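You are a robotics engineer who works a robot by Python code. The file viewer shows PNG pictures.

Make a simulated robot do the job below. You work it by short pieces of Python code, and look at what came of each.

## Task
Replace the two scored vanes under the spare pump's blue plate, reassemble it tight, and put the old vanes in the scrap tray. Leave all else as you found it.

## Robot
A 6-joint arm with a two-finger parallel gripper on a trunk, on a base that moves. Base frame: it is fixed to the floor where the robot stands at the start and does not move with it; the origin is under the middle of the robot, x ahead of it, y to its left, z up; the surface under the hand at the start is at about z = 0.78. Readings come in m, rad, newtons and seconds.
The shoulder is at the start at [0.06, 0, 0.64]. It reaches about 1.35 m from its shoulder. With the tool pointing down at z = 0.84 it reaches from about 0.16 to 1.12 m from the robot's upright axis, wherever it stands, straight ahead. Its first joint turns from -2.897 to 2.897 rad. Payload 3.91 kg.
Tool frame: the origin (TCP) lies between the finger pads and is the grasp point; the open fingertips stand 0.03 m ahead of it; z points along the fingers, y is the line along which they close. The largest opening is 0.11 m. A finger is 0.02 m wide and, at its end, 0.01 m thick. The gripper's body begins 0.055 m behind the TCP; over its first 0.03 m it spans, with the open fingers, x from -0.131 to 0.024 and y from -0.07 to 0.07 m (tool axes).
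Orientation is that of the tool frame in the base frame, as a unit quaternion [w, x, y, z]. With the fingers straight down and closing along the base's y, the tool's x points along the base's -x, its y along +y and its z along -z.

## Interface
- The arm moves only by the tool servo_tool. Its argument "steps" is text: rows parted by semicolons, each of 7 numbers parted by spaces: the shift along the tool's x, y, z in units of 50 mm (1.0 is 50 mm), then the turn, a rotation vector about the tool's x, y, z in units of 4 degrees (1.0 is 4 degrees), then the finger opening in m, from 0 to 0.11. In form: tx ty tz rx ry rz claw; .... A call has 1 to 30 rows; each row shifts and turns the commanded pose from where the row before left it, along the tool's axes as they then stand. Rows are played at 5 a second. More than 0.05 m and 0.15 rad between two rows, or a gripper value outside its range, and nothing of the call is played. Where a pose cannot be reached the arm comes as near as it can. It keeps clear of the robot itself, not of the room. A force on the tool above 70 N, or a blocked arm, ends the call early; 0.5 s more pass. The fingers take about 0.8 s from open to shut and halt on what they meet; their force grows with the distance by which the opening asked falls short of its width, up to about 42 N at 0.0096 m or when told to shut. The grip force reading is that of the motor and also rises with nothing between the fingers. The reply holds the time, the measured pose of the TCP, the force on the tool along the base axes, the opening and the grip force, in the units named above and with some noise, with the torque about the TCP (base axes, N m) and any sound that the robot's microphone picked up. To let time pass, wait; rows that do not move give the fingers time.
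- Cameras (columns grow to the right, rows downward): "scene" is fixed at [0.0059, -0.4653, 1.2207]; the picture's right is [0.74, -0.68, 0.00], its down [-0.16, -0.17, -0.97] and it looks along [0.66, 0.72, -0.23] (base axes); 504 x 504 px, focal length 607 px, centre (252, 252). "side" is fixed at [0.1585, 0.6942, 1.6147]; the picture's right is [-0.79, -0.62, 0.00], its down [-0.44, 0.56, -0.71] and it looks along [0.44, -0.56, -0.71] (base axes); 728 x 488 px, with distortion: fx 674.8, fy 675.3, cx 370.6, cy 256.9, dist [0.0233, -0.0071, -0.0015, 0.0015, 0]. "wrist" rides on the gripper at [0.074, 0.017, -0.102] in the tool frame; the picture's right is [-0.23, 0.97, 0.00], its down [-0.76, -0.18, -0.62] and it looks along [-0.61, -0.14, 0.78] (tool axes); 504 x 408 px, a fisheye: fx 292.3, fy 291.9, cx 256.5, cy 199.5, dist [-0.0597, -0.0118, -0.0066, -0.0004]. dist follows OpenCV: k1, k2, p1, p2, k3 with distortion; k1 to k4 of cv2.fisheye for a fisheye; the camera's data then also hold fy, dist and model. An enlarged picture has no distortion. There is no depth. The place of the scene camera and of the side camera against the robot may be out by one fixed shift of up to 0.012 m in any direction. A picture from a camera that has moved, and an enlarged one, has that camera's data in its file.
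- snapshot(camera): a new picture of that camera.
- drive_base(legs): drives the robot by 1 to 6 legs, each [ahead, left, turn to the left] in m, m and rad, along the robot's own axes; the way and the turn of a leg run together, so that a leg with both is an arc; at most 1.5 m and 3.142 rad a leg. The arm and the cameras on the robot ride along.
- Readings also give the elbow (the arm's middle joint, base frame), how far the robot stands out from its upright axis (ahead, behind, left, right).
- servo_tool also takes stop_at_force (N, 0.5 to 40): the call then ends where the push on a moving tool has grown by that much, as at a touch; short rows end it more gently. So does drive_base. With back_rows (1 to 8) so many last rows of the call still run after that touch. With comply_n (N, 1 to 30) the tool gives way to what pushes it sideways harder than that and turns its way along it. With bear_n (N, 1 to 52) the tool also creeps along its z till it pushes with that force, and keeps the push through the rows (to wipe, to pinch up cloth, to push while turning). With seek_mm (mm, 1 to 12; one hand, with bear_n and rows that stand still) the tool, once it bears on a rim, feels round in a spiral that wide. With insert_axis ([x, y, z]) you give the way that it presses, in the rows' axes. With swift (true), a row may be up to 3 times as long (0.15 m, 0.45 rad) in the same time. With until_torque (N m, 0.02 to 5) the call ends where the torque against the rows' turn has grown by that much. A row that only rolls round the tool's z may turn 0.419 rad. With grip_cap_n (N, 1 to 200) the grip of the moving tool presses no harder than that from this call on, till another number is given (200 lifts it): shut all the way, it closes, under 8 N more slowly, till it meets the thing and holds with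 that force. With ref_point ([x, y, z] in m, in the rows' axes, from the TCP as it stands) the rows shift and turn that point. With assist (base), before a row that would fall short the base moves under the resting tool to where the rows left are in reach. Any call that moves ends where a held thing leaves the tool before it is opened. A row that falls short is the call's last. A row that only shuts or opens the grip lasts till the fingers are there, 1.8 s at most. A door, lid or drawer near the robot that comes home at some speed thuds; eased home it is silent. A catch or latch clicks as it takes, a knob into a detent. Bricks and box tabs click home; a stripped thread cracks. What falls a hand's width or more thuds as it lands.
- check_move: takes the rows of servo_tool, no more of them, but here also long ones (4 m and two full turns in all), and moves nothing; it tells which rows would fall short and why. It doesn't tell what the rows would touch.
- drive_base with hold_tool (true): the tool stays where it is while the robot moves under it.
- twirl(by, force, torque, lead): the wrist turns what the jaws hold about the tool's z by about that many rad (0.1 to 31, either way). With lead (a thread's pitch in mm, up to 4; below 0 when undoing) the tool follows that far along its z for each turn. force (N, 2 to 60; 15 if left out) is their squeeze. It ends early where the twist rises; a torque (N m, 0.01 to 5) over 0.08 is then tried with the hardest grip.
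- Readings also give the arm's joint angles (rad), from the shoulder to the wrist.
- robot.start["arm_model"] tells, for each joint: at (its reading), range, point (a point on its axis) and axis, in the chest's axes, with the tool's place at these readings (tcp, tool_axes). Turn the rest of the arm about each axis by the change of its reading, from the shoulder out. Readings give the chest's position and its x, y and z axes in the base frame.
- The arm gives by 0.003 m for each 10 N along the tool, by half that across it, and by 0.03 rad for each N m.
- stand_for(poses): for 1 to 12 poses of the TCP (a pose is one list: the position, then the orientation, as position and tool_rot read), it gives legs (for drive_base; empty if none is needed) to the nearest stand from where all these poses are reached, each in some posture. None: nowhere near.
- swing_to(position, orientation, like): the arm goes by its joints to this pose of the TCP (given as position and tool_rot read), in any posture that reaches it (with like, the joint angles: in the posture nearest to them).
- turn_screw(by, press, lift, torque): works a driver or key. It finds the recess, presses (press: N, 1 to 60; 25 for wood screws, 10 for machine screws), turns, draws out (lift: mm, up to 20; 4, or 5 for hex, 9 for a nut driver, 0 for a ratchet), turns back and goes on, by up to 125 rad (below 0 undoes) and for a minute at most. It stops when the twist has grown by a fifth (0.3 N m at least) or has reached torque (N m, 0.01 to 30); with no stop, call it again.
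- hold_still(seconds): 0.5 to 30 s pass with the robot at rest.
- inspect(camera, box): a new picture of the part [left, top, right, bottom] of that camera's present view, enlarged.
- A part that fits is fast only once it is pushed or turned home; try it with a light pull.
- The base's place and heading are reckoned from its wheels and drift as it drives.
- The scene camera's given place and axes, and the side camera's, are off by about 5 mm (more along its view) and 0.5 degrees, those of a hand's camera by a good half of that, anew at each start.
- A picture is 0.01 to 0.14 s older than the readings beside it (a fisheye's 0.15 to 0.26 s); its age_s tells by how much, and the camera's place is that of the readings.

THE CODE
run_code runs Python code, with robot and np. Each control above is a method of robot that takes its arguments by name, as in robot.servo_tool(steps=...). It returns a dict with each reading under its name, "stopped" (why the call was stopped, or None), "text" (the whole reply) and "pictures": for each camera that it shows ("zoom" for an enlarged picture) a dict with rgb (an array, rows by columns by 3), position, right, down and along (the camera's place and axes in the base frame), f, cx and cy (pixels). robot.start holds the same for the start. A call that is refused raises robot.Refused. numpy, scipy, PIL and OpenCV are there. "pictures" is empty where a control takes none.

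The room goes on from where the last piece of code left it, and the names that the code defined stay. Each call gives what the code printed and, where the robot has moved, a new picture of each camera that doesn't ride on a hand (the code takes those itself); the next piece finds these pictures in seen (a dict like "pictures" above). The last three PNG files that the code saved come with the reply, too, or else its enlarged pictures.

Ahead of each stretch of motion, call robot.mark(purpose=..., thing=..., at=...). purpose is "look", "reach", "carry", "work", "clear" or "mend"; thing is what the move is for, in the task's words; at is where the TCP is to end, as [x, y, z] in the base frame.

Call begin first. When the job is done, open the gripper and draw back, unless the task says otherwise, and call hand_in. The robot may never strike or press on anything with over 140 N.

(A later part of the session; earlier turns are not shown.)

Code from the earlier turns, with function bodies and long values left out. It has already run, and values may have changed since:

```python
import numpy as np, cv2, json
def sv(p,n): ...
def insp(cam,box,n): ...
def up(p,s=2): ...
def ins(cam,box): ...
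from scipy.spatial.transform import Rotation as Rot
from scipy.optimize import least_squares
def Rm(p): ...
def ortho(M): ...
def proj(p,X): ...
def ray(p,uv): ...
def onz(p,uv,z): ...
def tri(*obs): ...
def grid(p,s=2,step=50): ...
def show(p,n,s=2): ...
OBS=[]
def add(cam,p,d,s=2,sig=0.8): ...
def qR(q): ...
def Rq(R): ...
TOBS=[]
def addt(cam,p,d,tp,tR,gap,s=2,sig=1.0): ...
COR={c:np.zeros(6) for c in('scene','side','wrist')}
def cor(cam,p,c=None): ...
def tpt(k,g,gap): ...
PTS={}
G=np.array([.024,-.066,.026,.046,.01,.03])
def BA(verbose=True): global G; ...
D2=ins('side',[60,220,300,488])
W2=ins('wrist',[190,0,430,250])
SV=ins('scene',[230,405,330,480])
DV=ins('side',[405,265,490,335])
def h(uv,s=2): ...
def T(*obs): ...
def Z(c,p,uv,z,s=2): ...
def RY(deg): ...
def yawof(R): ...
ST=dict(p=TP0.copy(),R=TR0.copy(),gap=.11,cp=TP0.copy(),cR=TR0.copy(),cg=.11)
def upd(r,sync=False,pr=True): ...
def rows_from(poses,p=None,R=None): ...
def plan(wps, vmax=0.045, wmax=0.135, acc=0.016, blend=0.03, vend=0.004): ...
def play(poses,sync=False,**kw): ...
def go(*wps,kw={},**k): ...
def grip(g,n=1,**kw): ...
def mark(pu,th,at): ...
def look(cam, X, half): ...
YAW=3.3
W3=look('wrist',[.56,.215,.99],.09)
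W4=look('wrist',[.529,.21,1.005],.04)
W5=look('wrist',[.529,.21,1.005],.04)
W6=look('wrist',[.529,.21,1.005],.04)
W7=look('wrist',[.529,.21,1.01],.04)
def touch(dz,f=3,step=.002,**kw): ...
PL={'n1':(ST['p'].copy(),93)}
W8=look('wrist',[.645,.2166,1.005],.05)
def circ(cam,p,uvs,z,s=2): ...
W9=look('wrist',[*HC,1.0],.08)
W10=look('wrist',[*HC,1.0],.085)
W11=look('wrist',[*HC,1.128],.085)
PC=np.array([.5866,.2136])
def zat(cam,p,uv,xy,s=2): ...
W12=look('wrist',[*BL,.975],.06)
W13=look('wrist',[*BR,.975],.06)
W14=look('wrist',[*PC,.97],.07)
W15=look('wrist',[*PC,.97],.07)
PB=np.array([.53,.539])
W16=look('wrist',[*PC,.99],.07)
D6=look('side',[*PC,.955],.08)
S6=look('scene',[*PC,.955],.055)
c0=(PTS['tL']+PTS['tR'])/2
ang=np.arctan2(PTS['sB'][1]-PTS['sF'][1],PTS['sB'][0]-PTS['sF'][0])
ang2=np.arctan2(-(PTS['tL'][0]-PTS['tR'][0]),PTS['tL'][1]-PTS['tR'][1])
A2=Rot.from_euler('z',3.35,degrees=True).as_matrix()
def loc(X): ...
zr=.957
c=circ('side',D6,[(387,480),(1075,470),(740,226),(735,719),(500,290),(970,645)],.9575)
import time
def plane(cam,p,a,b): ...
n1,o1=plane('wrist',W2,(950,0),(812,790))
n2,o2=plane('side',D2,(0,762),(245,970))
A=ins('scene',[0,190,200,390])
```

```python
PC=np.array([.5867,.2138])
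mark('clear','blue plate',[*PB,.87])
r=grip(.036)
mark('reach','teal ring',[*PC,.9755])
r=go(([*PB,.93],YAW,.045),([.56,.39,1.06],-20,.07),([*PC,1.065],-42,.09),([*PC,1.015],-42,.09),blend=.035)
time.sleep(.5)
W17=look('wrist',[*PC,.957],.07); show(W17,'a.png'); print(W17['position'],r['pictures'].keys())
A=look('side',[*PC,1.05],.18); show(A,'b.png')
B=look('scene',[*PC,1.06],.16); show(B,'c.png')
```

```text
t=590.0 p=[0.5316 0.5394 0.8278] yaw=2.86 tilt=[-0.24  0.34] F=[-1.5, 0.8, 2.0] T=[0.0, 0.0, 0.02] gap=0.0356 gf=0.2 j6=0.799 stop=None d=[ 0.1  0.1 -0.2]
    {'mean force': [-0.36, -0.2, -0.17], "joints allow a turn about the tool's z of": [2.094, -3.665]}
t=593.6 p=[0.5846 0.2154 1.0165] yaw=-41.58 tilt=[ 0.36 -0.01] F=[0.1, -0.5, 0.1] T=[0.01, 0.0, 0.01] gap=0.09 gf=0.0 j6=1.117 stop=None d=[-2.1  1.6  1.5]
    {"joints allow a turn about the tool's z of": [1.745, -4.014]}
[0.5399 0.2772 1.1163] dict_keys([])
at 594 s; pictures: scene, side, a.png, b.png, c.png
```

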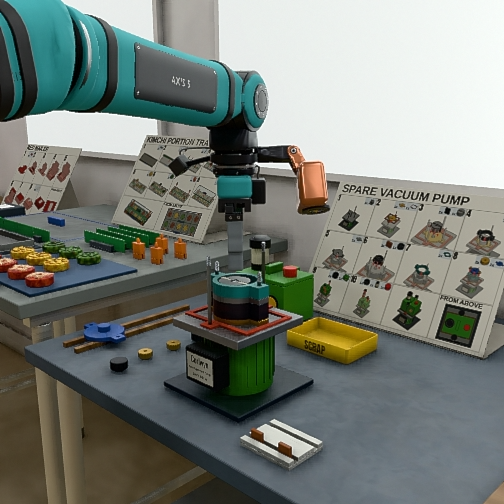

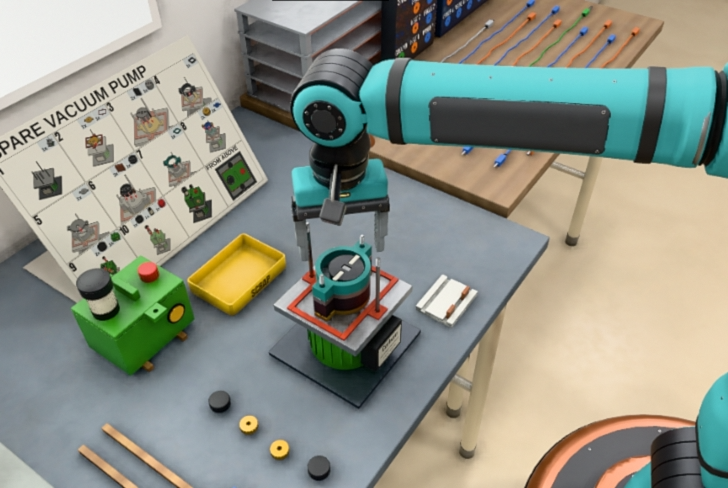

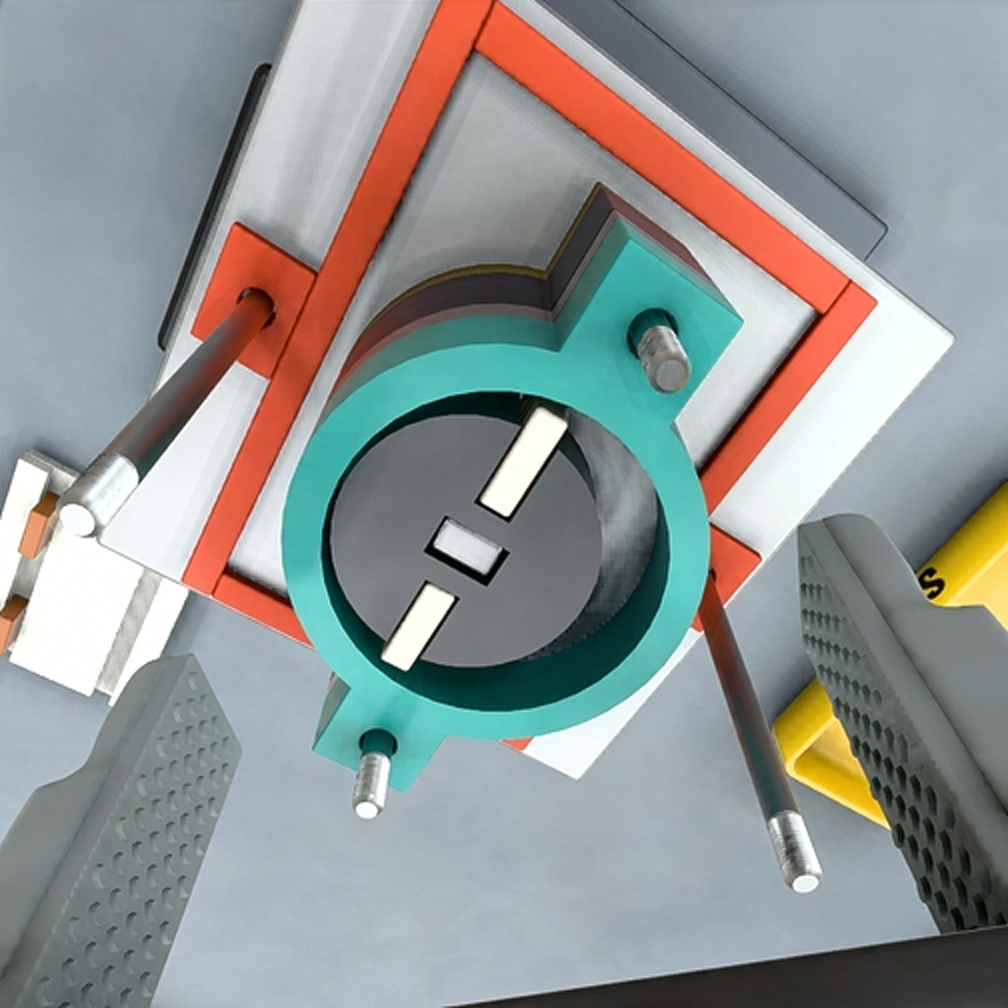

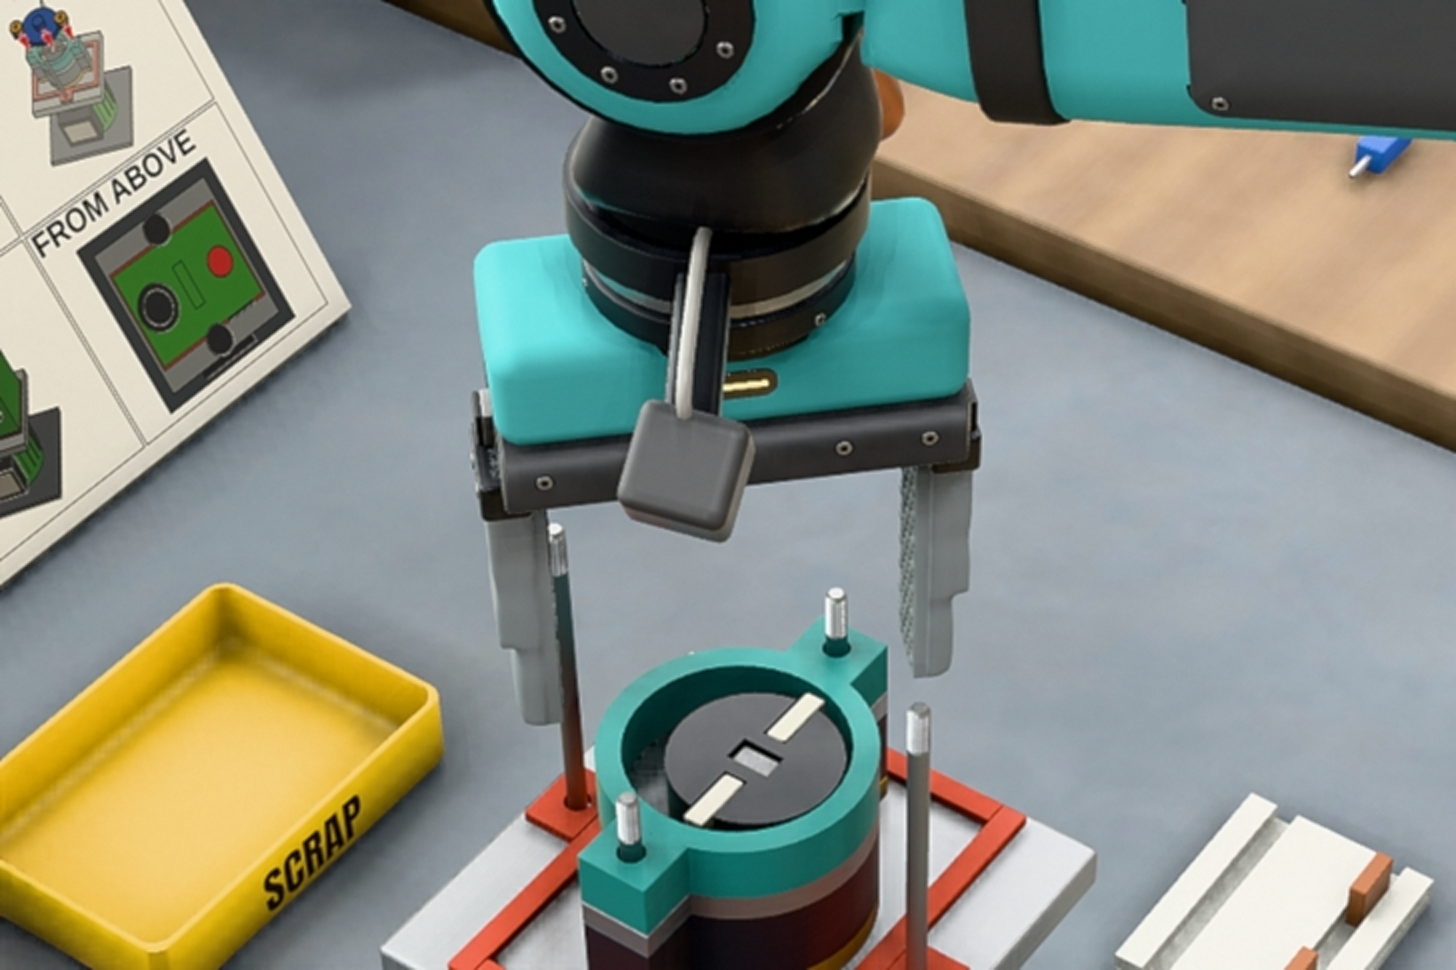

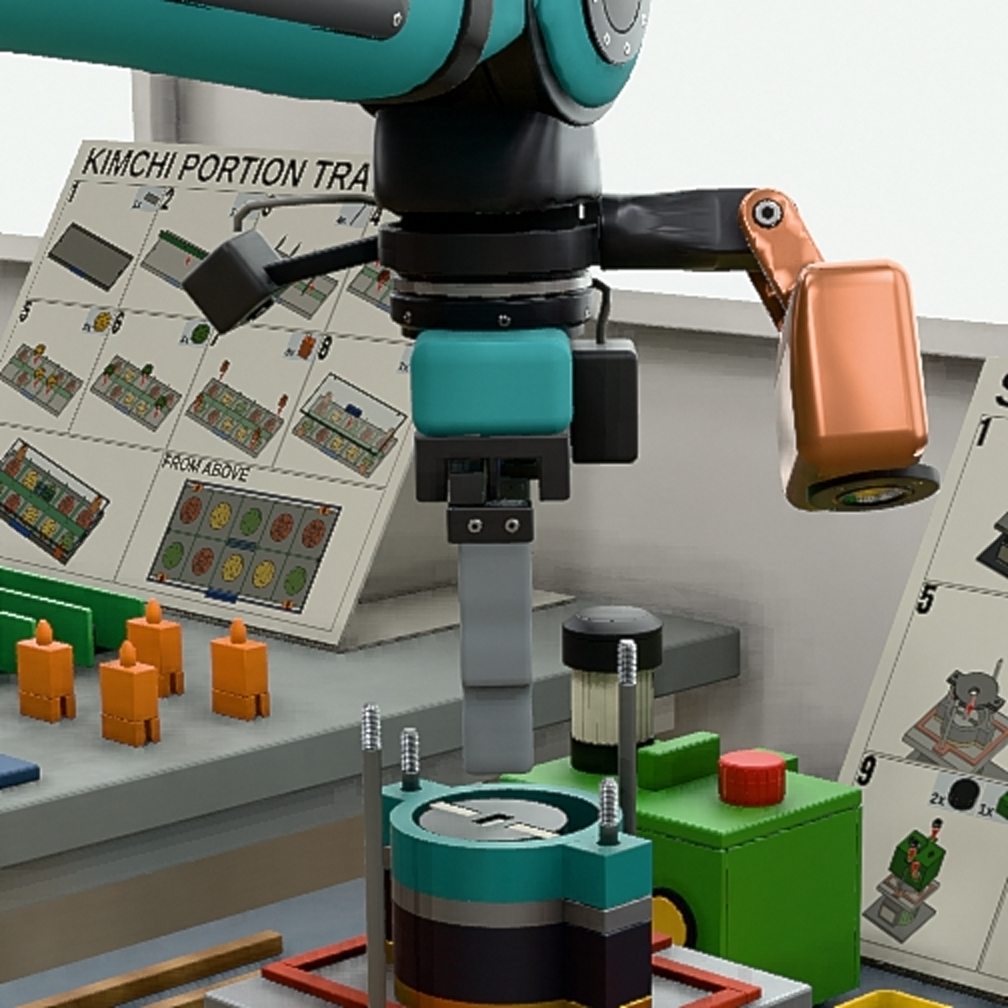

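```python
ms=[];Rs=[]
for W in (W3,W4,W5,W6,W7,W8,W9,W10,W11,W12,W13,W14,W15,W16):
    ms.append(W['tR'].T@(W['position']-W['tp'])); Rs.append(W['tR'].T@ortho(Rm(W)).T)
MP=np.mean(ms,0); MR=ortho(np.mean(Rs,0)); print(MP,np.std(ms,0))
def toolpose(W):  # tool pose implied by a wrist picture's (nominal) camera data
    R=ortho(Rm(W)).T@MR.T; return np.array(W['position'])-R@MP,R
def wfit(W,d,s=2,sig=1.0,sp=.001,sr=.004,pr=True):
    tp,tR=toolpose(W)
    def cam(x):
        R=Rot.from_rotvec(x[3:]).as_matrix()@tR; q=dict(W); q['position']=tp+x[:3]+R@MP; q['right'],q['down'],q['along']=(R@MR).T; return q
    def f(x):
        q=cor('wrist',cam(x)); return np.concatenate([(proj(q,PTS[k] if isinstance(k,str) else np.array(k))[0]-h(uv,s))/sig for k,uv in d.items()]+[x[:3]/sp,x[3:]/sr])
    x=least_squares(f,np.zeros(6),x_scale=.001).x; q=cam(x); p,R=toolpose(q)
    if pr: print('read',tp,'fit',p,'yaw',round(yawof(R),2),'tilt',np.degrees(R[:2,2]).round(2),'res',(f(x)[:-6]*sig).round(1))
    return q,p,R
q17,p17,R17=wfit(W17,dict(tL=(668,376),tR=(366,810),sF=(77,519),sB=(806,883),fBL=(954,337),fBR=(578,779),gBL=(878,300)))
print(ST['cp'],ST['p'])
c=circ('wrist',q17,[(281,540),(710,545),(500,343),(480,740),(340,400),(640,678)],.9575); print('ring',c)
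c=circ('wrist',q17,[(329,540),(602,540),(470,415),(465,667)],.957); print('rotor',c,loc(c[0]))
print('vaneL',[loc(Z('wrist',q17,uv,.957)) for uv in[(538,404),(569,420),(506,516),(479,500)]])
print('vaneR',[loc(Z('wrist',q17,uv,.957)) for uv in[(428,583),(456,598),(407,671),(382,657)]])
print('slots',[loc(Z('wrist',q17,uv,.957)) for uv in[(474,503),(507,523),(425,578),(461,597)]])
print('hole',[loc(Z('wrist',q17,uv,.957)) for uv in[(445,515),(510,551),(488,586),(423,550)]])
```

```text
[ 0.0738  0.0174 -0.102 ] [0.0007 0.0008 0.001 ]
read [0.5841 0.215  1.0146] fit [0.586  0.2157 1.0168] yaw -41.92 tilt [ 0.36 -0.31] res [ 1.3 -1.3  0.9 -0.5 -0.7  0.9  0.4  0.2  0.2  1.3 -1.5  0.2 -0.5  0.1]
[0.5867 0.2138 1.015 ] [0.5846 0.2154 1.0165]
ring (array([0.5863, 0.214 ]), np.float64(0.0377), array([-0.37,  0.55,  0.01,  0.74,  0.11, -1.08]))
rotor (array([0.5808, 0.2136]), np.float64(0.024), array([ 0.04,  0.04, -0.04, -0.04])) [-5.8  0.   0. ]
vaneL [array([ -8.9,  28.2, 957. ]), array([ -3.3,  28.7, 957. ]), array([ -3.3,   9.5, 957. ]), array([ -8.8,   9.5, 957. ])]
vaneR [array([ -8.6,  -8.8, 957. ]), array([ -2.8,  -8.7, 957. ]), array([ -3. , -27.4, 957. ]), array([ -8.5, -27.1, 957. ])]
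slots [array([ -9.2,   8.6, 957. ]), array([ -2.5,   8.5, 957. ]), array([ -9.5,  -8.2, 957. ]), array([ -2.1,  -8.1, 957. ])]
hole [array([-12.4,   4.1, 957. ]), array([  0.7,   4.3, 957. ]), array([  0.9,  -3.6, 957. ]), array([-12.5,  -3.6, 957. ])]
at 594 s; pictures: none, as the robot has not moved
```

```python
ST['cp']=np.array([.5853,.2155,1.016]); ST['cR']=ortho(R17+ST['R'])
PC=np.array([.5866,.2139])
r=go(([*PC,.9755],-42,.086))
r=grip(0.0,grip_cap_n=30)
RNG0=dict(cp=ST['cp'].copy(),p=ST['p'].copy(),R=ST['cR'].copy())
W18=look('wrist',[*PC,.957],.07); show(W18,'a.png')
assert np.linalg.norm(r['mean force'])<6
RB=np.array([.628,.5445])
mark('carry','teal ring',[*RB,.825])
r=go(([*PC,1.02],),vmax=.005,kw=dict(stop_at_force=8))
time.sleep(.3)
W19=look('wrist',[*PC,.99],.07); show(W19,'b.png')
A=look('scene',[*PC,.97],.07); show(A,'c.png')
```

```text
t=594.9 p=[0.5877 0.2129 0.9744] yaw=-41.94 tilt=[-0.07  0.15] F=[0.0, -0.1, -0.2] T=[0.0, -0.05, 0.02] gap=0.0858 gf=0.0 j6=1.117 stop=None d=[ 1.1 -1.  -1.1]
    {"joints allow a turn about the tool's z of": [1.745, -4.014]}
t=596.0 p=[0.5875 0.2134 0.9741] yaw=-41.94 tilt=[-0.07  0.15] F=[-0.5, 0.7, 0.6] T=[-0.01, -0.07, 0.02] gap=0.0756 gf=25.1 j6=1.119 stop=None d=[ 0.9 -0.5 -1.4]
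    {'mean force': [-0.06, -0.06, 0.51], "joints allow a turn about the tool's z of": [1.745, -4.014]}
t=598.6 p=[0.5878 0.213  1.0201] yaw=-41.94 tilt=[-0.11  0.04] F=[0.4, 0.4, -2.9] T=[0.02, 0.02, 0.01] gap=0.0756 gf=25.6 j6=1.119 stop=None d=[ 1.2 -0.9  0.1]
    {"joints allow a turn about the tool's z of": [1.745, -4.014]}
at 599 s; pictures: scene, side, a.png, b.png, c.png
```

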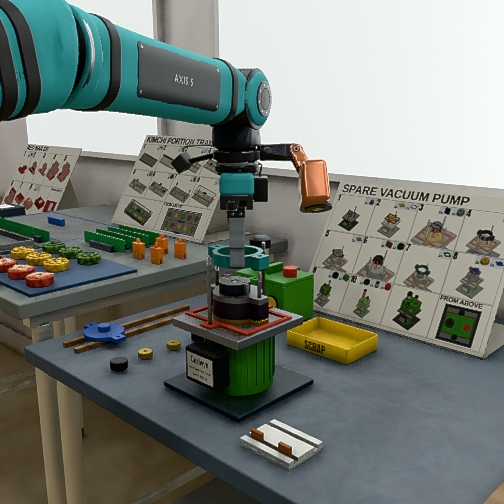

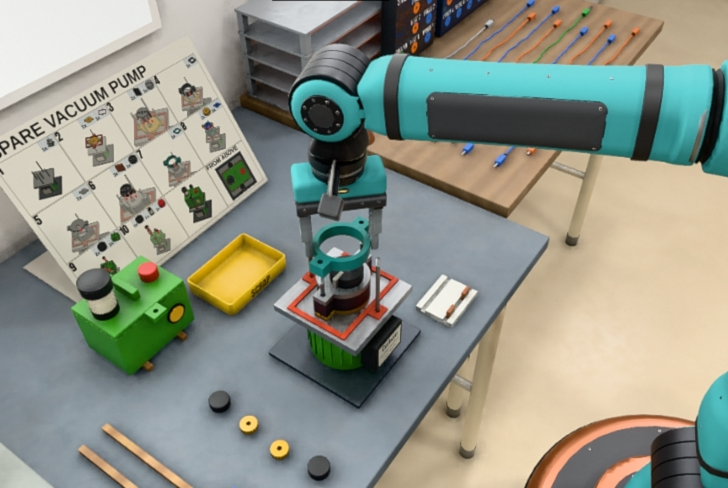

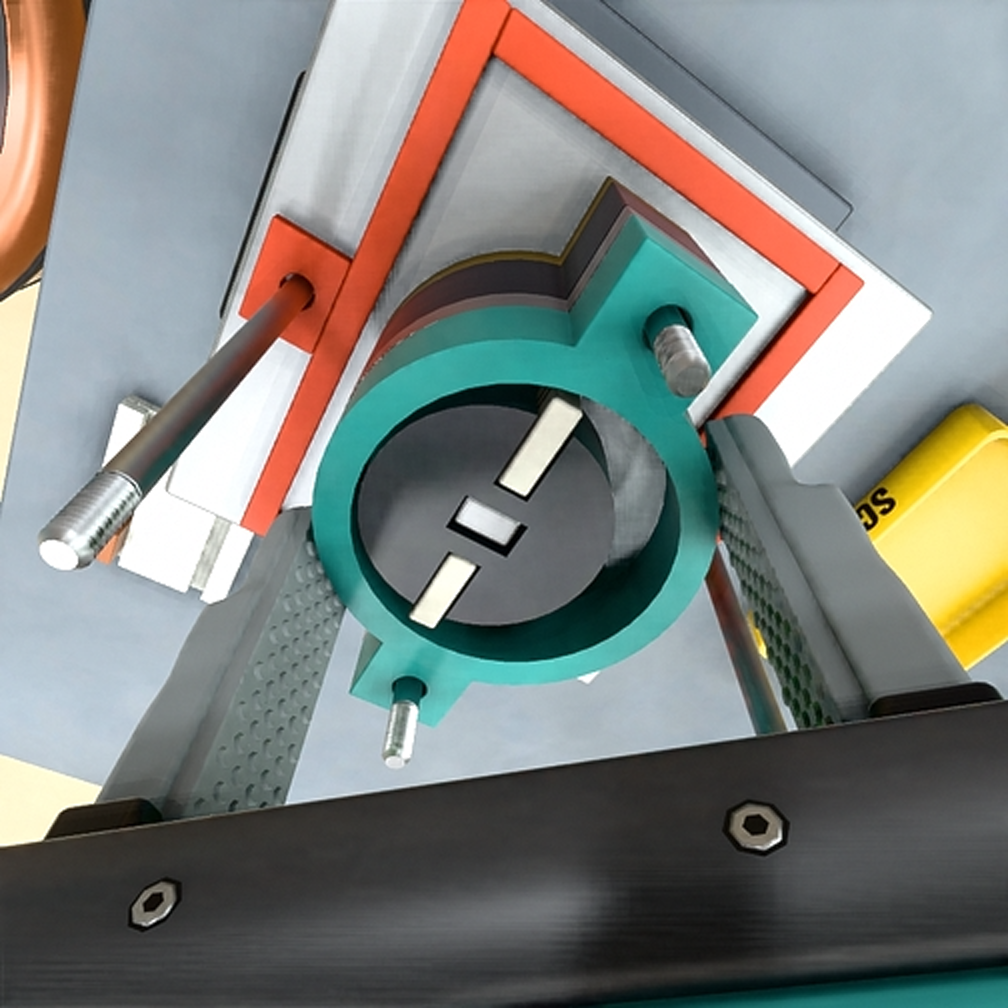

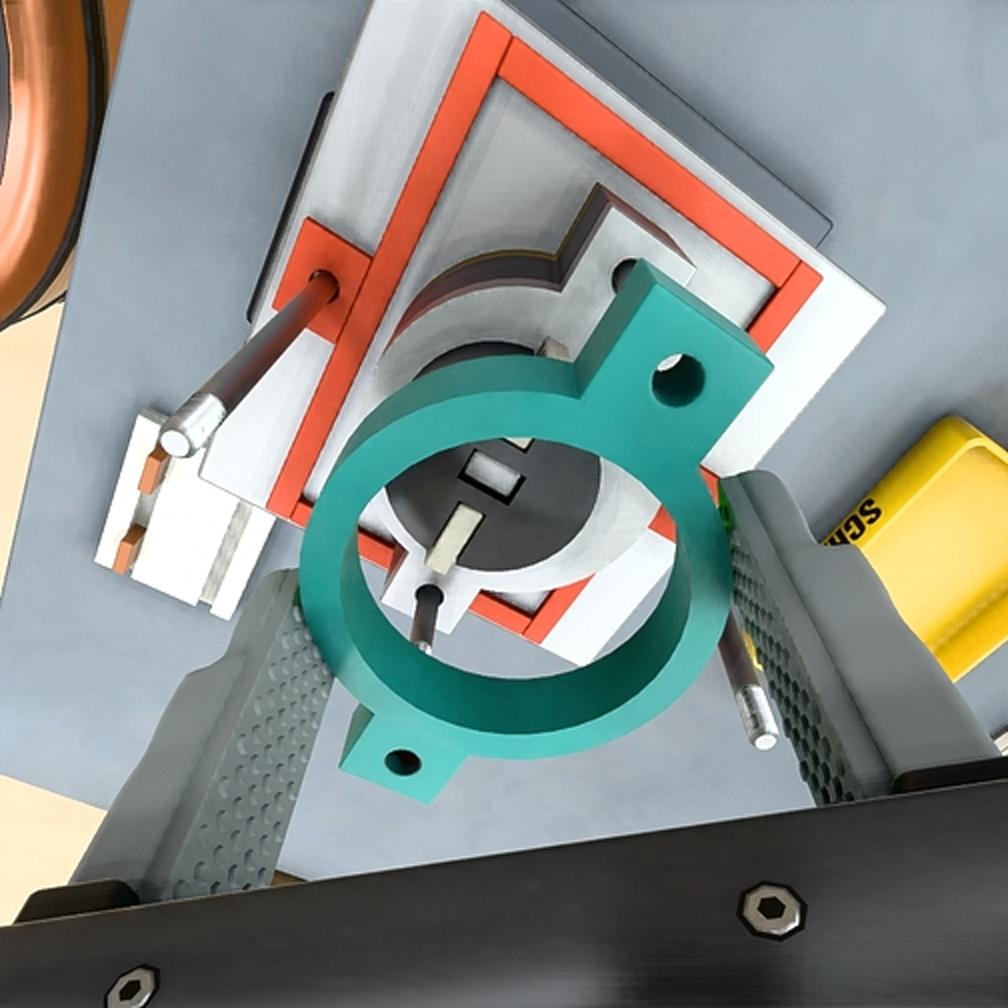

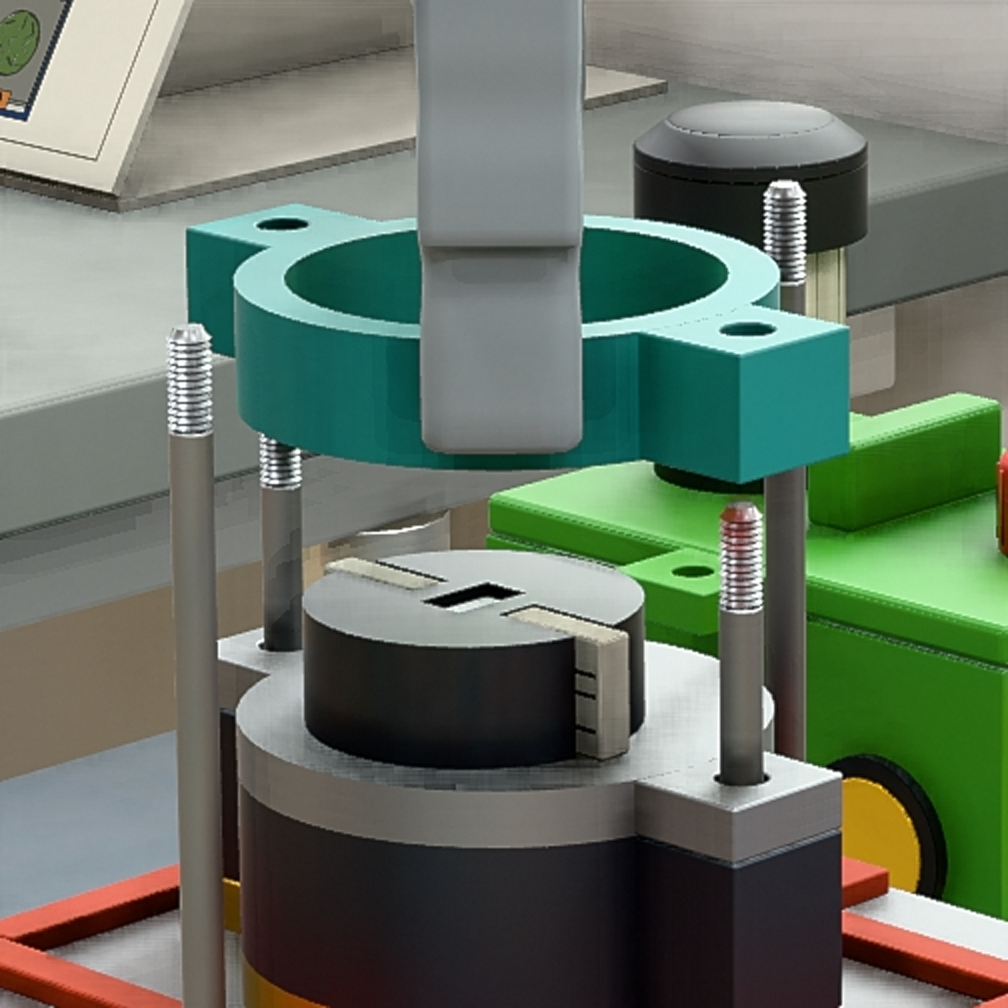

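```python
r=go(([*PC,1.065],-42),([.61,.40,1.055],-42),([*RB,.93],-42),([*RB,.833],-42),blend=.03,vmax=.04)
r=touch(-.016)
PL['ring']=(ST['p'].copy(),-42)
A=look('scene',[*RB,.80],.09); show(A,'a.png',1)
D7=look('side',[*PC,.955],.07); show(D7,'b.png')
S7=look('scene',[*PC,.955],.05); show(S7,'c.png')
```

```text
t=602.3 p=[0.6301 0.5434 0.8313] yaw=-41.94 tilt=[-0.11  0.04] F=[-0.1, -0.6, -2.7] T=[0.05, 0.01, 0.01] gap=0.0756 gf=25.0 j6=1.496 stop=None d=[ 2.1 -1.1 -1.7]
    {"joints allow a turn about the tool's z of": [1.396, -4.363]}
t=604.0 p=[0.6295 0.5451 0.8259] yaw=-41.94 tilt=[-0.07  0.15] F=[0.1, 0.2, -1.3] T=[0.05, 0.01, -0.01] gap=0.0756 gf=25.9 j6=1.496 stop=stopped in row 6: the force on the tool changed by as much as was asked; the commanded pose now lies on the row's line, as far along as the tool got d=[0. 0. 0.]
    {"joints allow a turn about the tool's z of": [1.396, -4.363], 'stopped in row 6': "the force on the tool changed by as much as was asked; the commanded pose now lies on the row's line, as far along as the tool got"}
at 604 s; pictures: scene, side, a.png, b.png, c.png
```

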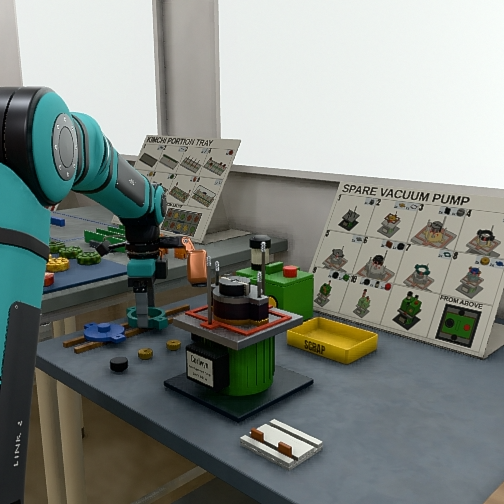

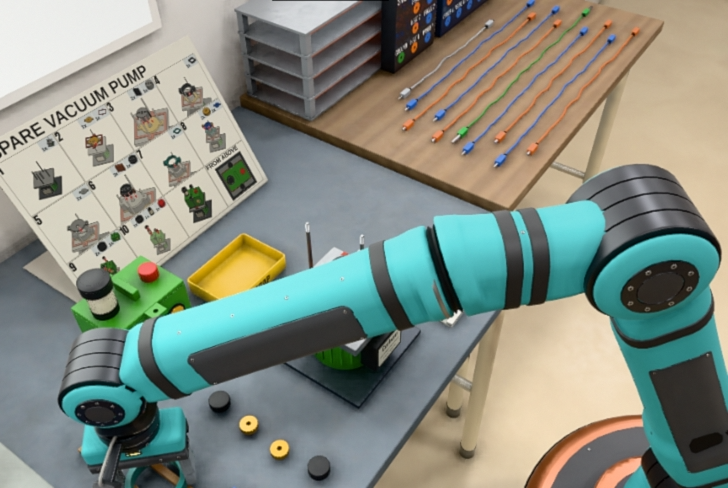

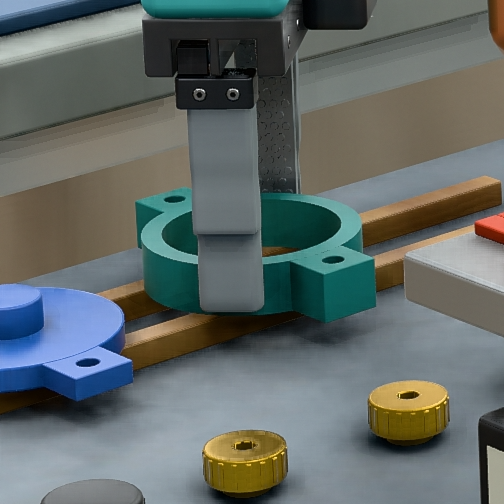

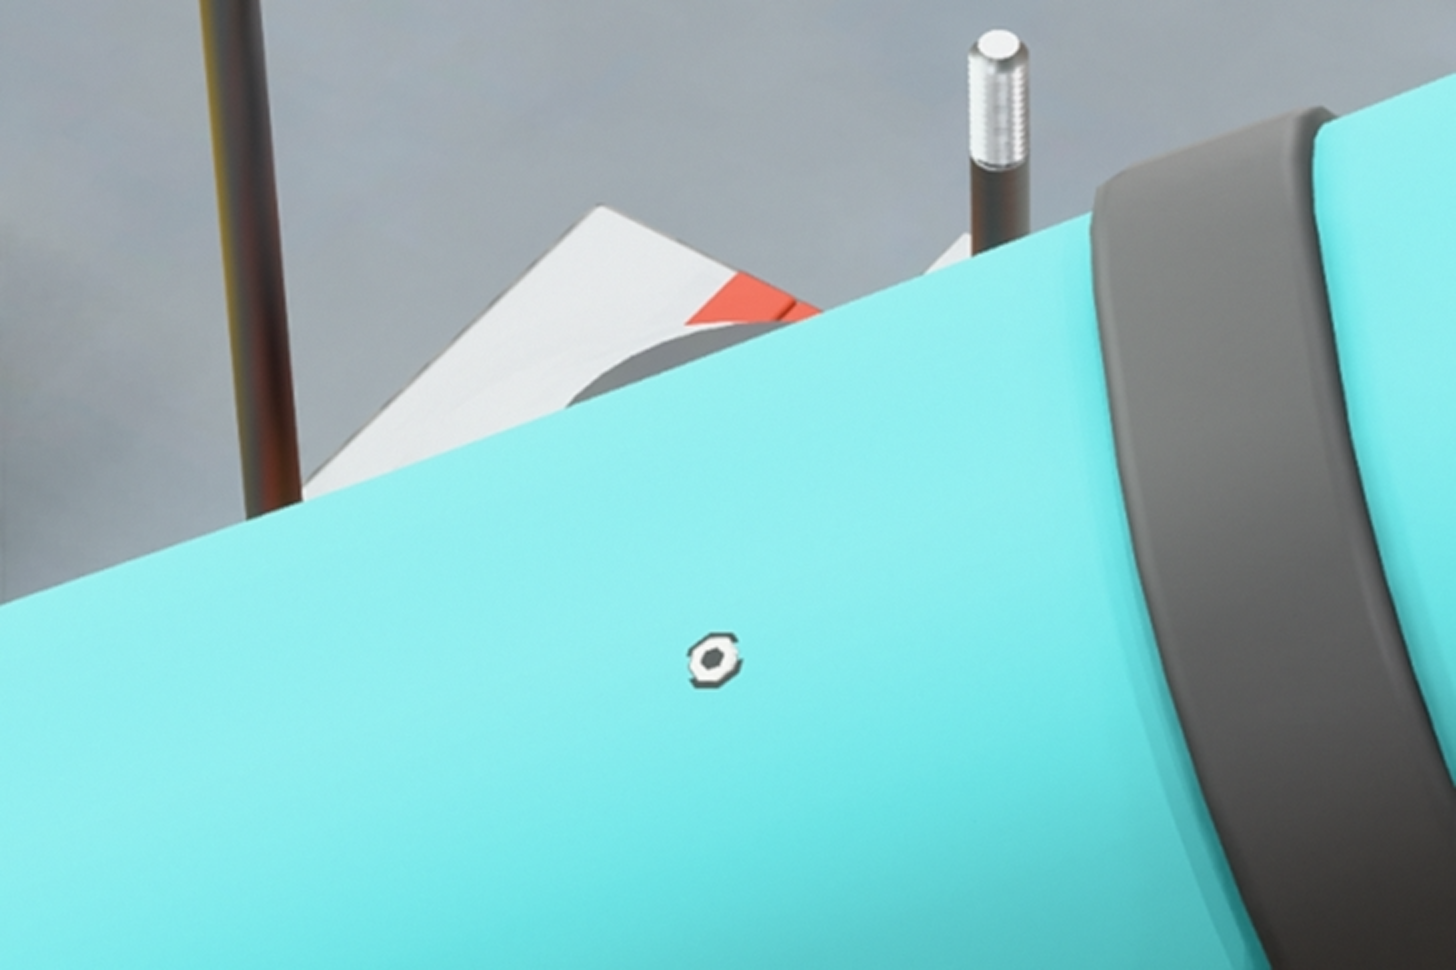

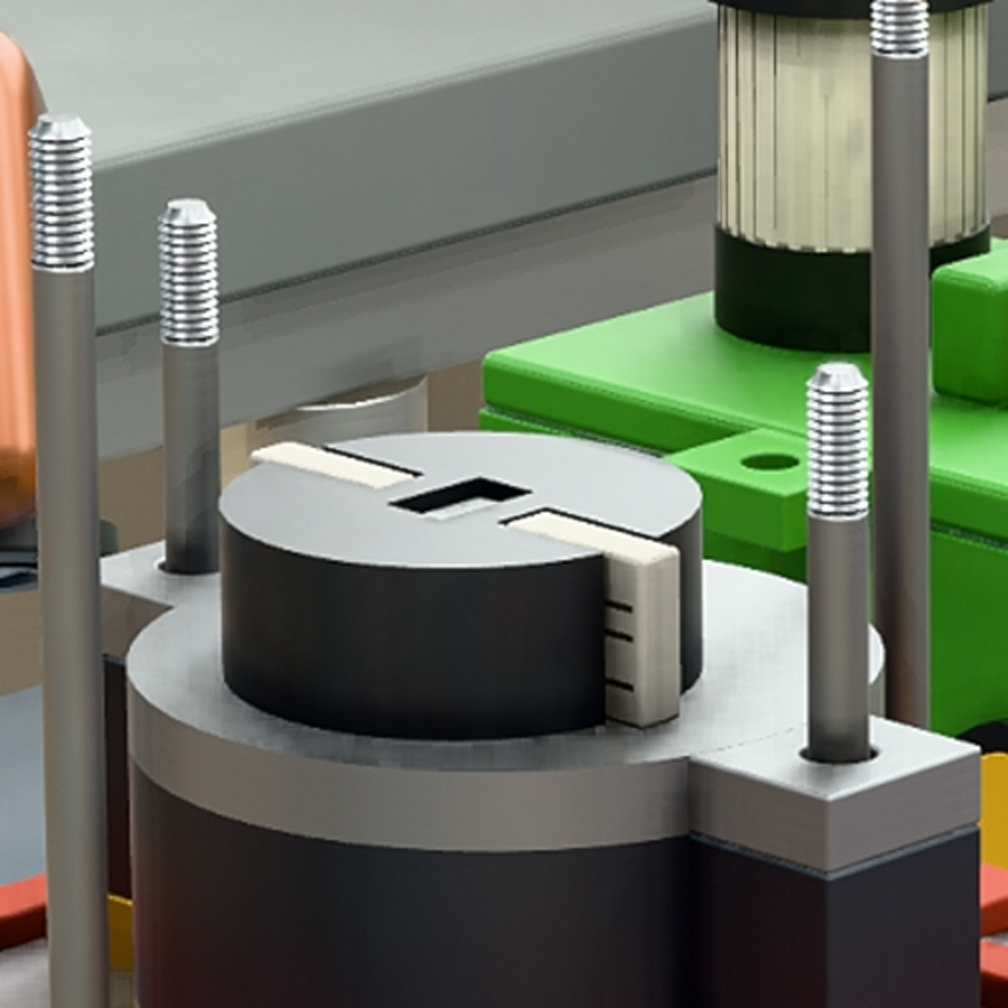

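```python
PY=3.5; A2=Rot.from_euler('z',PY,degrees=True).as_matrix(); c0=np.array([.5866,.2139,0])
def wor(x,y,z=None):
    v=A2@np.array([x/1000,y/1000,0])+c0; return v[:2] if z is None else np.array([v[0],v[1],z])
mark('clear','teal ring',[*RB,.87])
r=grip(.088)
RC=wor(-6.0,0); VY=PY-90
mark('reach','rotor',[*RC,.9755])
r=go(([*RB,.93],-42),([.60,.39,1.065],-62,.07),([*RC,1.075],VY,.056),([*RC,1.010],VY,.056),blend=.03)
time.sleep(.5)
W20=look('wrist',[*PC,.957],.07); show(W20,'a.png')
```

```text
t=604.8 p=[0.6293 0.5448 0.8256] yaw=-41.94 tilt=[-0.11  0.04] F=[-0.2, -0.1, 0.2] T=[-0.04, 0.01, -0.03] gap=0.0875 gf=0.1 j6=1.496 stop=None d=[-0.2 -0.3 -0.3]
    {'mean force': [-0.1, -0.02, -0.06], "joints allow a turn about the tool's z of": [1.396, -4.363]}
t=608.5 p=[0.5806 0.2122 1.0087] yaw=-86.60 tilt=[-0.16 -0.  ] F=[0.4, -0.1, 0.7] T=[-0.01, 0.01, 0.01] gap=0.0555 gf=0.0 j6=1.901 stop=None d=[-0.  -1.3 -1.3]
    {"joints allow a turn about the tool's z of": [1.047, -4.887]}
at 609 s; pictures: scene, side, a.png
```

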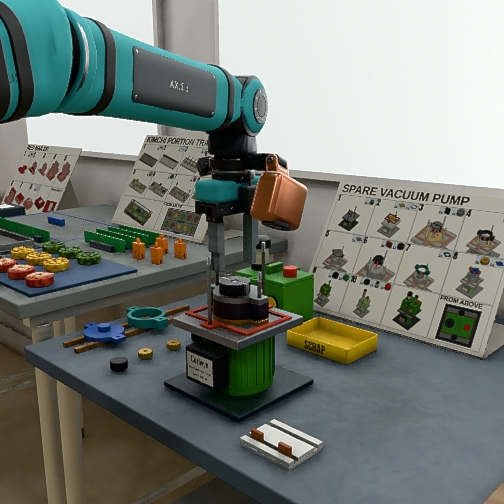

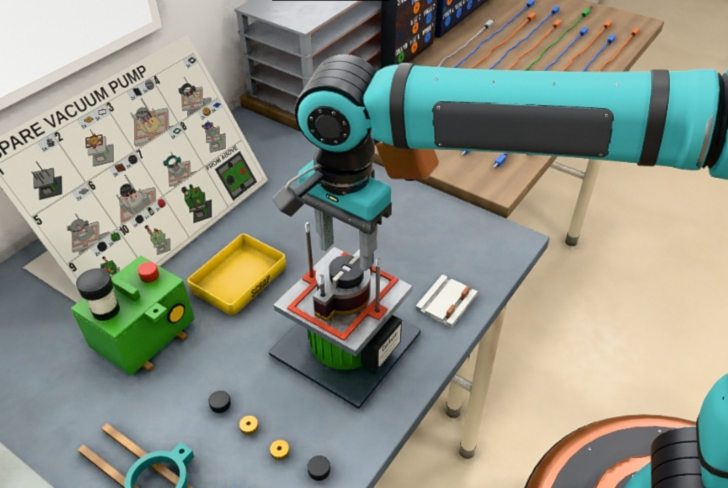

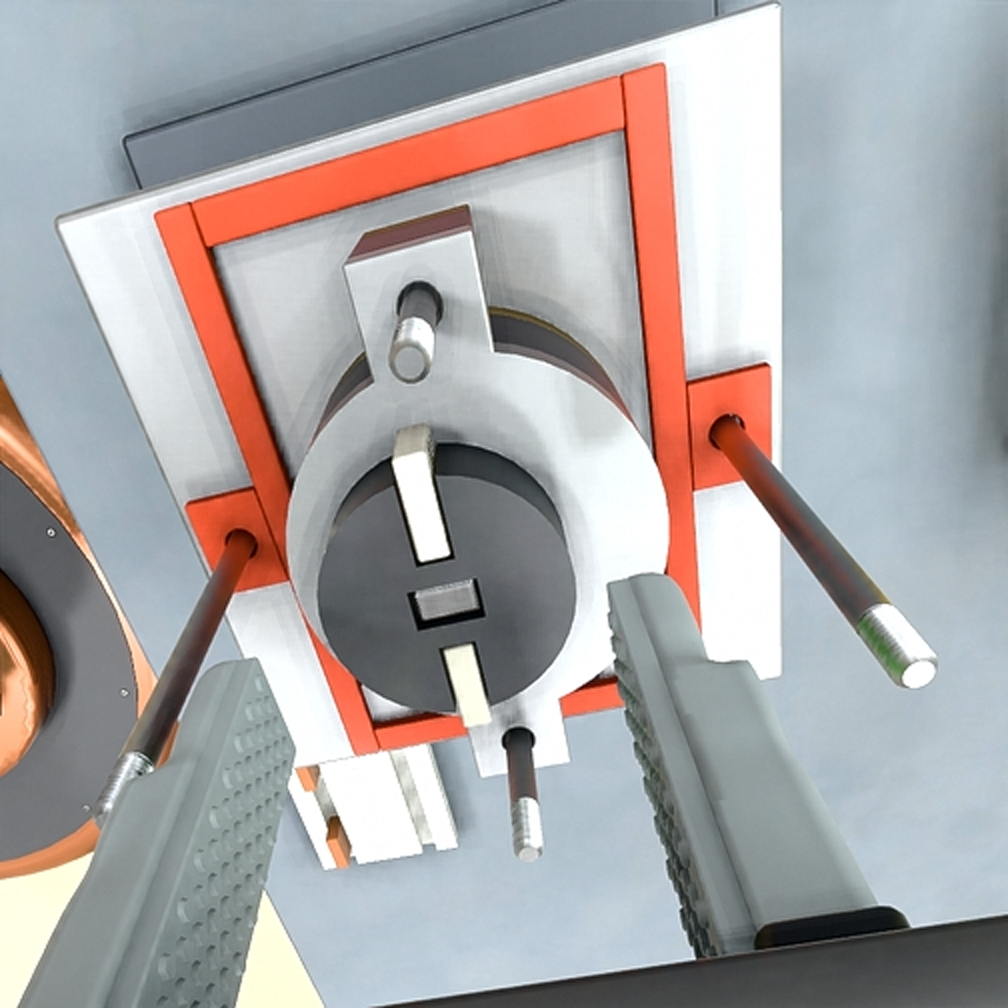

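```python
MP=np.array([.074,.0172,-.102])
add('wrist',W17,dict(tL=(668,376),tR=(366,810),sF=(77,519),sB=(806,883),fBL=(954,337),fBR=(578,779),gBL=(878,300),tabL=(234,223),pBL=(888,228)),sig=1)
add('wrist',W18,dict(tL=(688,378),tR=(394,762),sF=(58,555),fBL=(932,313),gBL=(864,283),tabL=(276,214),pBL=(853,208)),sig=1)
add('wrist',W19,dict(sF=(174,443),sB=(765,741),fBL=(886,306),fBR=(584,667),gBL=(822,276),gFL=(482,11),tabL=(307,216),pBL=(832,226),hFR=(95,560),hBR=(230,619)),sig=1)
add('wrist',W20,dict(tL=(410,361),tR=(529,855),sB=(919,673),fFL=(56,221),fBL=(780,5),fBR=(780,677),gFL=(154,214),gBL=(665,65),tabL=(186,504),pFL=(123,137),hBR=(458,847)),sig=1)
add('wrist',W16,dict(sF=(402,235),sB=(585,837),fFR=(149,162),gFL=(765,101),gFR=(201,261),tabR=(393,107),tabL=(498,77),pFR=(211,89)),sig=1)
for W,d in ((W10,dict(s1=(909,774),s2=(690,802),s3=(247,858),s4=(96,877))),(W15,dict(s2=(771,890),s3=(130,971))),(W19,dict(s2=(772,909),s3=(132,989)))):
    addt('wrist',W,d,*toolpose(W),0,sig=.7)
for i,o in enumerate(TOBS):
    if o[0]=='wrist': TOBS[i]=o[:5]+toolpose(o[1])+(o[7],)
TOBS[:]=[o for o in TOBS if not(o[0]=='wrist' and np.allclose(o[1]['position'],W3['position'])) and not(o[0]=='side' and o[3]=='Lp')]
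for i,o in enumerate(OBS):
    if o[0]=='wrist' and o[4]>1.5: OBS[i]=o[:4]+(1.0,)
def withpose(W,x):
    tp,tR=toolpose(W); R=Rot.from_rotvec(x[3:]).as_matrix()@tR; q=dict(W); q['position']=tp+x[:3]+R@MP; q['right'],q['down'],q['along']=(R@MR).T; return q
def BA2():
    global G
    ids=[k for k in sorted(set(o[3] for o in OBS)) if sum(o[3]==k for o in OBS)>1]
    X0=[PTS[k] if k in PTS else tri(*[(cor(o[0],o[1]),o[2]) for o in OBS if o[3]==k])[0] for k in ids]
    ob=[o for o in OBS if o[3] in ids]; cams=['scene','side','wrist']
    key=lambda o:tuple(np.round(o[1]['position'],5))
    wk=sorted(set(key(o) for o in ob if o[0]=='wrist')); tk=sorted(set(tuple(o[5]) for o in TOBS if o[0]!='wrist'))
    grp={}
    for o in ob: grp.setdefault(id(o[1]),[]).append(o)
    n0=24+3*len(ids)
    x0=np.concatenate([COR[c] for c in cams]+[G]+X0+[np.zeros(6*len(wk)+3*len(tk))])
    def f(x):
        C={c:x[6*i:6*i+6] for i,c in enumerate(cams)}; g=x[18:24]; P=dict(zip(ids,x[24:n0].reshape(-1,3)))
        N=dict(zip(wk,x[n0:n0+6*len(wk)].reshape(-1,6))); M=dict(zip(tk,x[n0+6*len(wk):].reshape(-1,3))); res=[]
        for gr in grp.values():
            o=gr[0]; q=cor(o[0],withpose(o[1],N[key(o)]) if o[0]=='wrist' else o[1],C[o[0]])
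            res+=list(((proj(q,[P[o[3]] for o in gr])-np.array([o[2] for o in gr]))/o[4]).ravel())
        cache={}
        for o in TOBS:
            if id(o[1]) not in cache: cache[id(o[1])]=cor(o[0],o[1],C[o[0]])
            res+=list((proj(cache[id(o[1])],o[5]+(0 if o[0]=='wrist' else M[tuple(o[5])])+o[6]@tpt(o[3],g,o[7]))[0]-o[2])/o[4])
        for c in cams:
            sp,sr=(.004,.006) if c=='wrist' else (.010,.009)
            res+=list(C[c][:3]/sp)+list(C[c][3:]/sr)
        res+=[(g[0]-.024)/.001,(g[4]-.01)/.0005,(g[5]-.03)/.0005]
        for v in N.values(): res+=list(v[:3]/.0008)+list(v[3:]/.003)
        for v in M.values(): res+=list(v/.0008)
        return np.array(res)
    s=least_squares(f,x0,x_scale=.001,loss='soft_l1',f_scale=2,max_nfev=12); x=s.x
    for i,c in enumerate(cams): COR[c]=x[6*i:6*i+6]
    G=x[18:24]; PTS.update(dict(zip(ids,x[24:n0].reshape(-1,3)))); rr=f(x); allo=[o for gr in grp.values() for o in gr]+TOBS
    print('rms',np.sqrt(np.mean(rr**2)),'G',G)
    for c in cams: print(c,COR[c][:3]*1000,np.degrees(COR[c][3:]))
    for i,o in enumerate(allo):
        if np.hypot(*rr[2*i:2*i+2])>2.5: print('  out',o[0],o[3],rr[2*i:2*i+2]*o[4])
    for k,v in zip(wk,x[n0:n0+6*len(wk)].reshape(-1,6)): print(k,(v[:3]*1000).round(1),np.degrees(v[3:]).round(2))
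t0=time.time(); BA2(); print(time.time()-t0)
for k in ['sF','sB','tL','tR','bL','bR','knob','nF','nB','hFL','hFR','hBL','hBR','fFL','fBR']: print(k,PTS[k])
q20,p20,R20=wfit(W20,dict(tL=(410,361),tR=(529,855),sB=(919,673),fFL=(56,221),fBL=(780,5),fBR=(780,677),gFL=(154,214),gBL=(665,65)))
print(ST['cp'],ST['p'])
```

```text
rms 0.5971462975609738 G [ 0.0234 -0.0638  0.0251  0.0457  0.0095  0.0299]
scene [-7.5108  1.7481  7.4011] [ 0.3224  0.1898 -0.2775]
side [-2.6967 -2.3637 -4.1859] [ 0.0769 -0.0396 -0.0557]
wrist [ 1.7817 -3.4877  5.6168] [-0.3224  0.4028  0.1389]
(np.float64(0.424), np.float64(0.3423), np.float64(1.288)) [-0.1 -0.9 -0.6] [0.13 0.03 0.04]
(np.float64(0.5112), np.float64(0.2275), np.float64(1.1239)) [ 0.2 -0.4 -1.7] [ 0.01 -0.02 -0.01]
(np.float64(0.5122), np.float64(0.2272), np.float64(1.0985)) [-0.7 -0.5  0. ] [ 0.09 -0.02  0.01]
(np.float64(0.5135), np.float64(0.2266), np.float64(1.2029)) [-0.5 -0.3 -0.3] [-0.01 -0.04  0.09]
(np.float64(0.5399), np.float64(0.2772), np.float64(1.1163)) [1.3 0.9 2.4] [-0.04  0.03 -0.07]
(np.float64(0.5439), np.float64(0.2768), np.float64(1.0765)) [-0.  -0.3  0.5] [-0.08 -0.01 -0.05]
(np.float64(0.5453), np.float64(0.2757), np.float64(1.1206)) [-0.2  0.3  0.2] [ 0.05  0.02 -0.03]
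(np.float64(0.5734), np.float64(0.1401), np.float64(1.1296)) [ 0.1 -0.1 -0.2] [-0.05 -0.03  0.07]
(np.float64(0.5924), np.float64(0.2871), np.float64(1.1117)) [0.4 0.9 0.2] [ 0.13  0.08 -0.  ]
5.972455263137817
sF [0.5289 0.2109 1.0056]
sB [0.644  0.218  1.0061]
tL [0.5836 0.2601 0.9783]
tR [0.5892 0.1687 0.9783]
bL [0.5838 0.2601 0.9795]
bR [0.5893 0.1687 0.9797]
knob [0.5863 0.2146 0.9766]
nF [0.5286 0.2112 1.0117]
nB [0.6444 0.2182 1.0119]
hFL [0.4761 0.086  0.7902]
hFR [0.4813 0.0008 0.7902]
hBL [0.5428 0.09   0.7904]
hBR [0.5476 0.005  0.7905]
fFL [0.5114 0.2813 0.897 ]
fBR [0.6611 0.1478 0.8974]
read [0.5793 0.2122 1.0097] fit [0.5797 0.2131 1.0099] yaw -86.63 tilt [-0.24  0.17] res [-0.1  0.4  0.1 -0.5  0.3 -0.  -0.7 -1.2 -0.2  0.1  0.3  0.2  0.5  0.6 -0.1 -0. ]
[0.5806 0.2135 1.01  ] [0.5806 0.2122 1.0087]
at 609 s; pictures: none, as the robot has not moved
```

```python
c0=np.array([.5864,.2144,0]); PC=c0[:2].copy()
c=circ('wrist',q20,[(317,600),(576,585),(460,476),(420,711),(345,680),(545,672)],.957); print('rotor',c,loc(c[0]))
print('vaneL',[loc(Z('wrist',q20,uv,.957)) for uv in[(391,459),(428,451),(451,557),(418,563)]])
print('vaneR',[loc(Z('wrist',q20,uv,.957)) for uv in[(445,649),(474,644),(493,722),(465,728)]])
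print('hole',[loc(Z('wrist',q20,uv,.957)) for uv in[(407,592),(476,578),(486,616),(417,630)]])
for W in (W18,):
    q,p,R=wfit(W18,dict(tL=(688,378),tR=(394,762),sF=(58,555),fBL=(932,313),gBL=(864,283),tabL=(276,214)))
RC=wor(-6.0,0)
ST['cp']=np.array([.5799,.2128,1.0096]); 
r=go(([*RC,.9755],VY,.055))
r=grip(0.0,grip_cap_n=25)
ROT0=dict(cp=ST['cp'].copy(),p=ST['p'].copy(),R=ST['cR'].copy())
time.sleep(.3)
W21=look('wrist',[*RC,.957],.06); show(W21,'a.png')
assert np.linalg.norm(r['mean force'])<6
RP=np.array([.63,.0])
mark('carry','rotor',[*RP,.815])
r=go(([*RC,.9985],),vmax=.003,kw=dict(stop_at_force=8))
time.sleep(.3)
A=look('scene',[*PC,.96],.05); show(A,'b.png')
A=look('side',[*PC,.96],.07); show(A,'c.png')
```

```text
rotor (array([0.5799, 0.2134]), np.float64(0.0242), array([-0.67,  0.21,  0.09, -0.55,  1.03, -0.15])) [-6.6 -0.6  0. ]
vaneL [array([ -8.9,  27.7, 957. ]), array([ -2.6,  27.5, 957. ]), array([ -3.1,   8.6, 957. ]), array([ -9.2,   8.8, 957. ])]
vaneR [array([ -8.5,  -9.3, 957. ]), array([ -2.9,  -9.5, 957. ]), array([ -2.9, -27.9, 957. ]), array([ -8.8, -28. , 957. ])]
hole [array([-12.5,   3.8, 957. ]), array([  0.4,   3.7, 957. ]), array([  0.6,  -4.2, 957. ]), array([-12.7,  -4.1, 957. ])]
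read [0.587  0.2148 0.9742] fit [0.5869 0.2145 0.9747] yaw -42.09 tilt [-0.22  0.09] res [ 0.5  0.9  0.2 -0.1 -0.2 -0.8  0.1  0.2 -0.  -0.5 -0.9  0.7]
t=609.8 p=[0.5812 0.2141 0.9746] yaw=-86.60 tilt=[-0.16 -0.  ] F=[0.2, -0.3, 0.9] T=[0.03, 0.0, 0.0] gap=0.0555 gf=0.0 j6=1.902 stop=None d=[ 0.8  0.1 -0.9]
    {"joints allow a turn about the tool's z of": [1.047, -4.887]}
t=610.6 p=[0.5816 0.2139 0.9746] yaw=-86.60 tilt=[-0.24 -0.09] F=[-0.7, 0.0, 0.2] T=[0.03, -0.04, -0.01] gap=0.0474 gf=25.1 j6=1.902 stop=None d=[ 1.2 -0.1 -0.9]
    {'mean force': [-0.51, 0.1, -0.03], "joints allow a turn about the tool's z of": [1.047, -4.887]}
t=612.6 p=[0.5814 0.2139 0.9978] yaw=-86.60 tilt=[-0.24 -0.09] F=[0.5, -0.2, -1.2] T=[0.01, 0.05, 0.01] gap=0.0474 gf=24.6 j6=1.902 stop=None d=[ 1.  -0.1 -0.7]
    {"joints allow a turn about the tool's z of": [1.047, -4.887]}
at 613 s; pictures: scene, side, a.png, b.png, c.png
```

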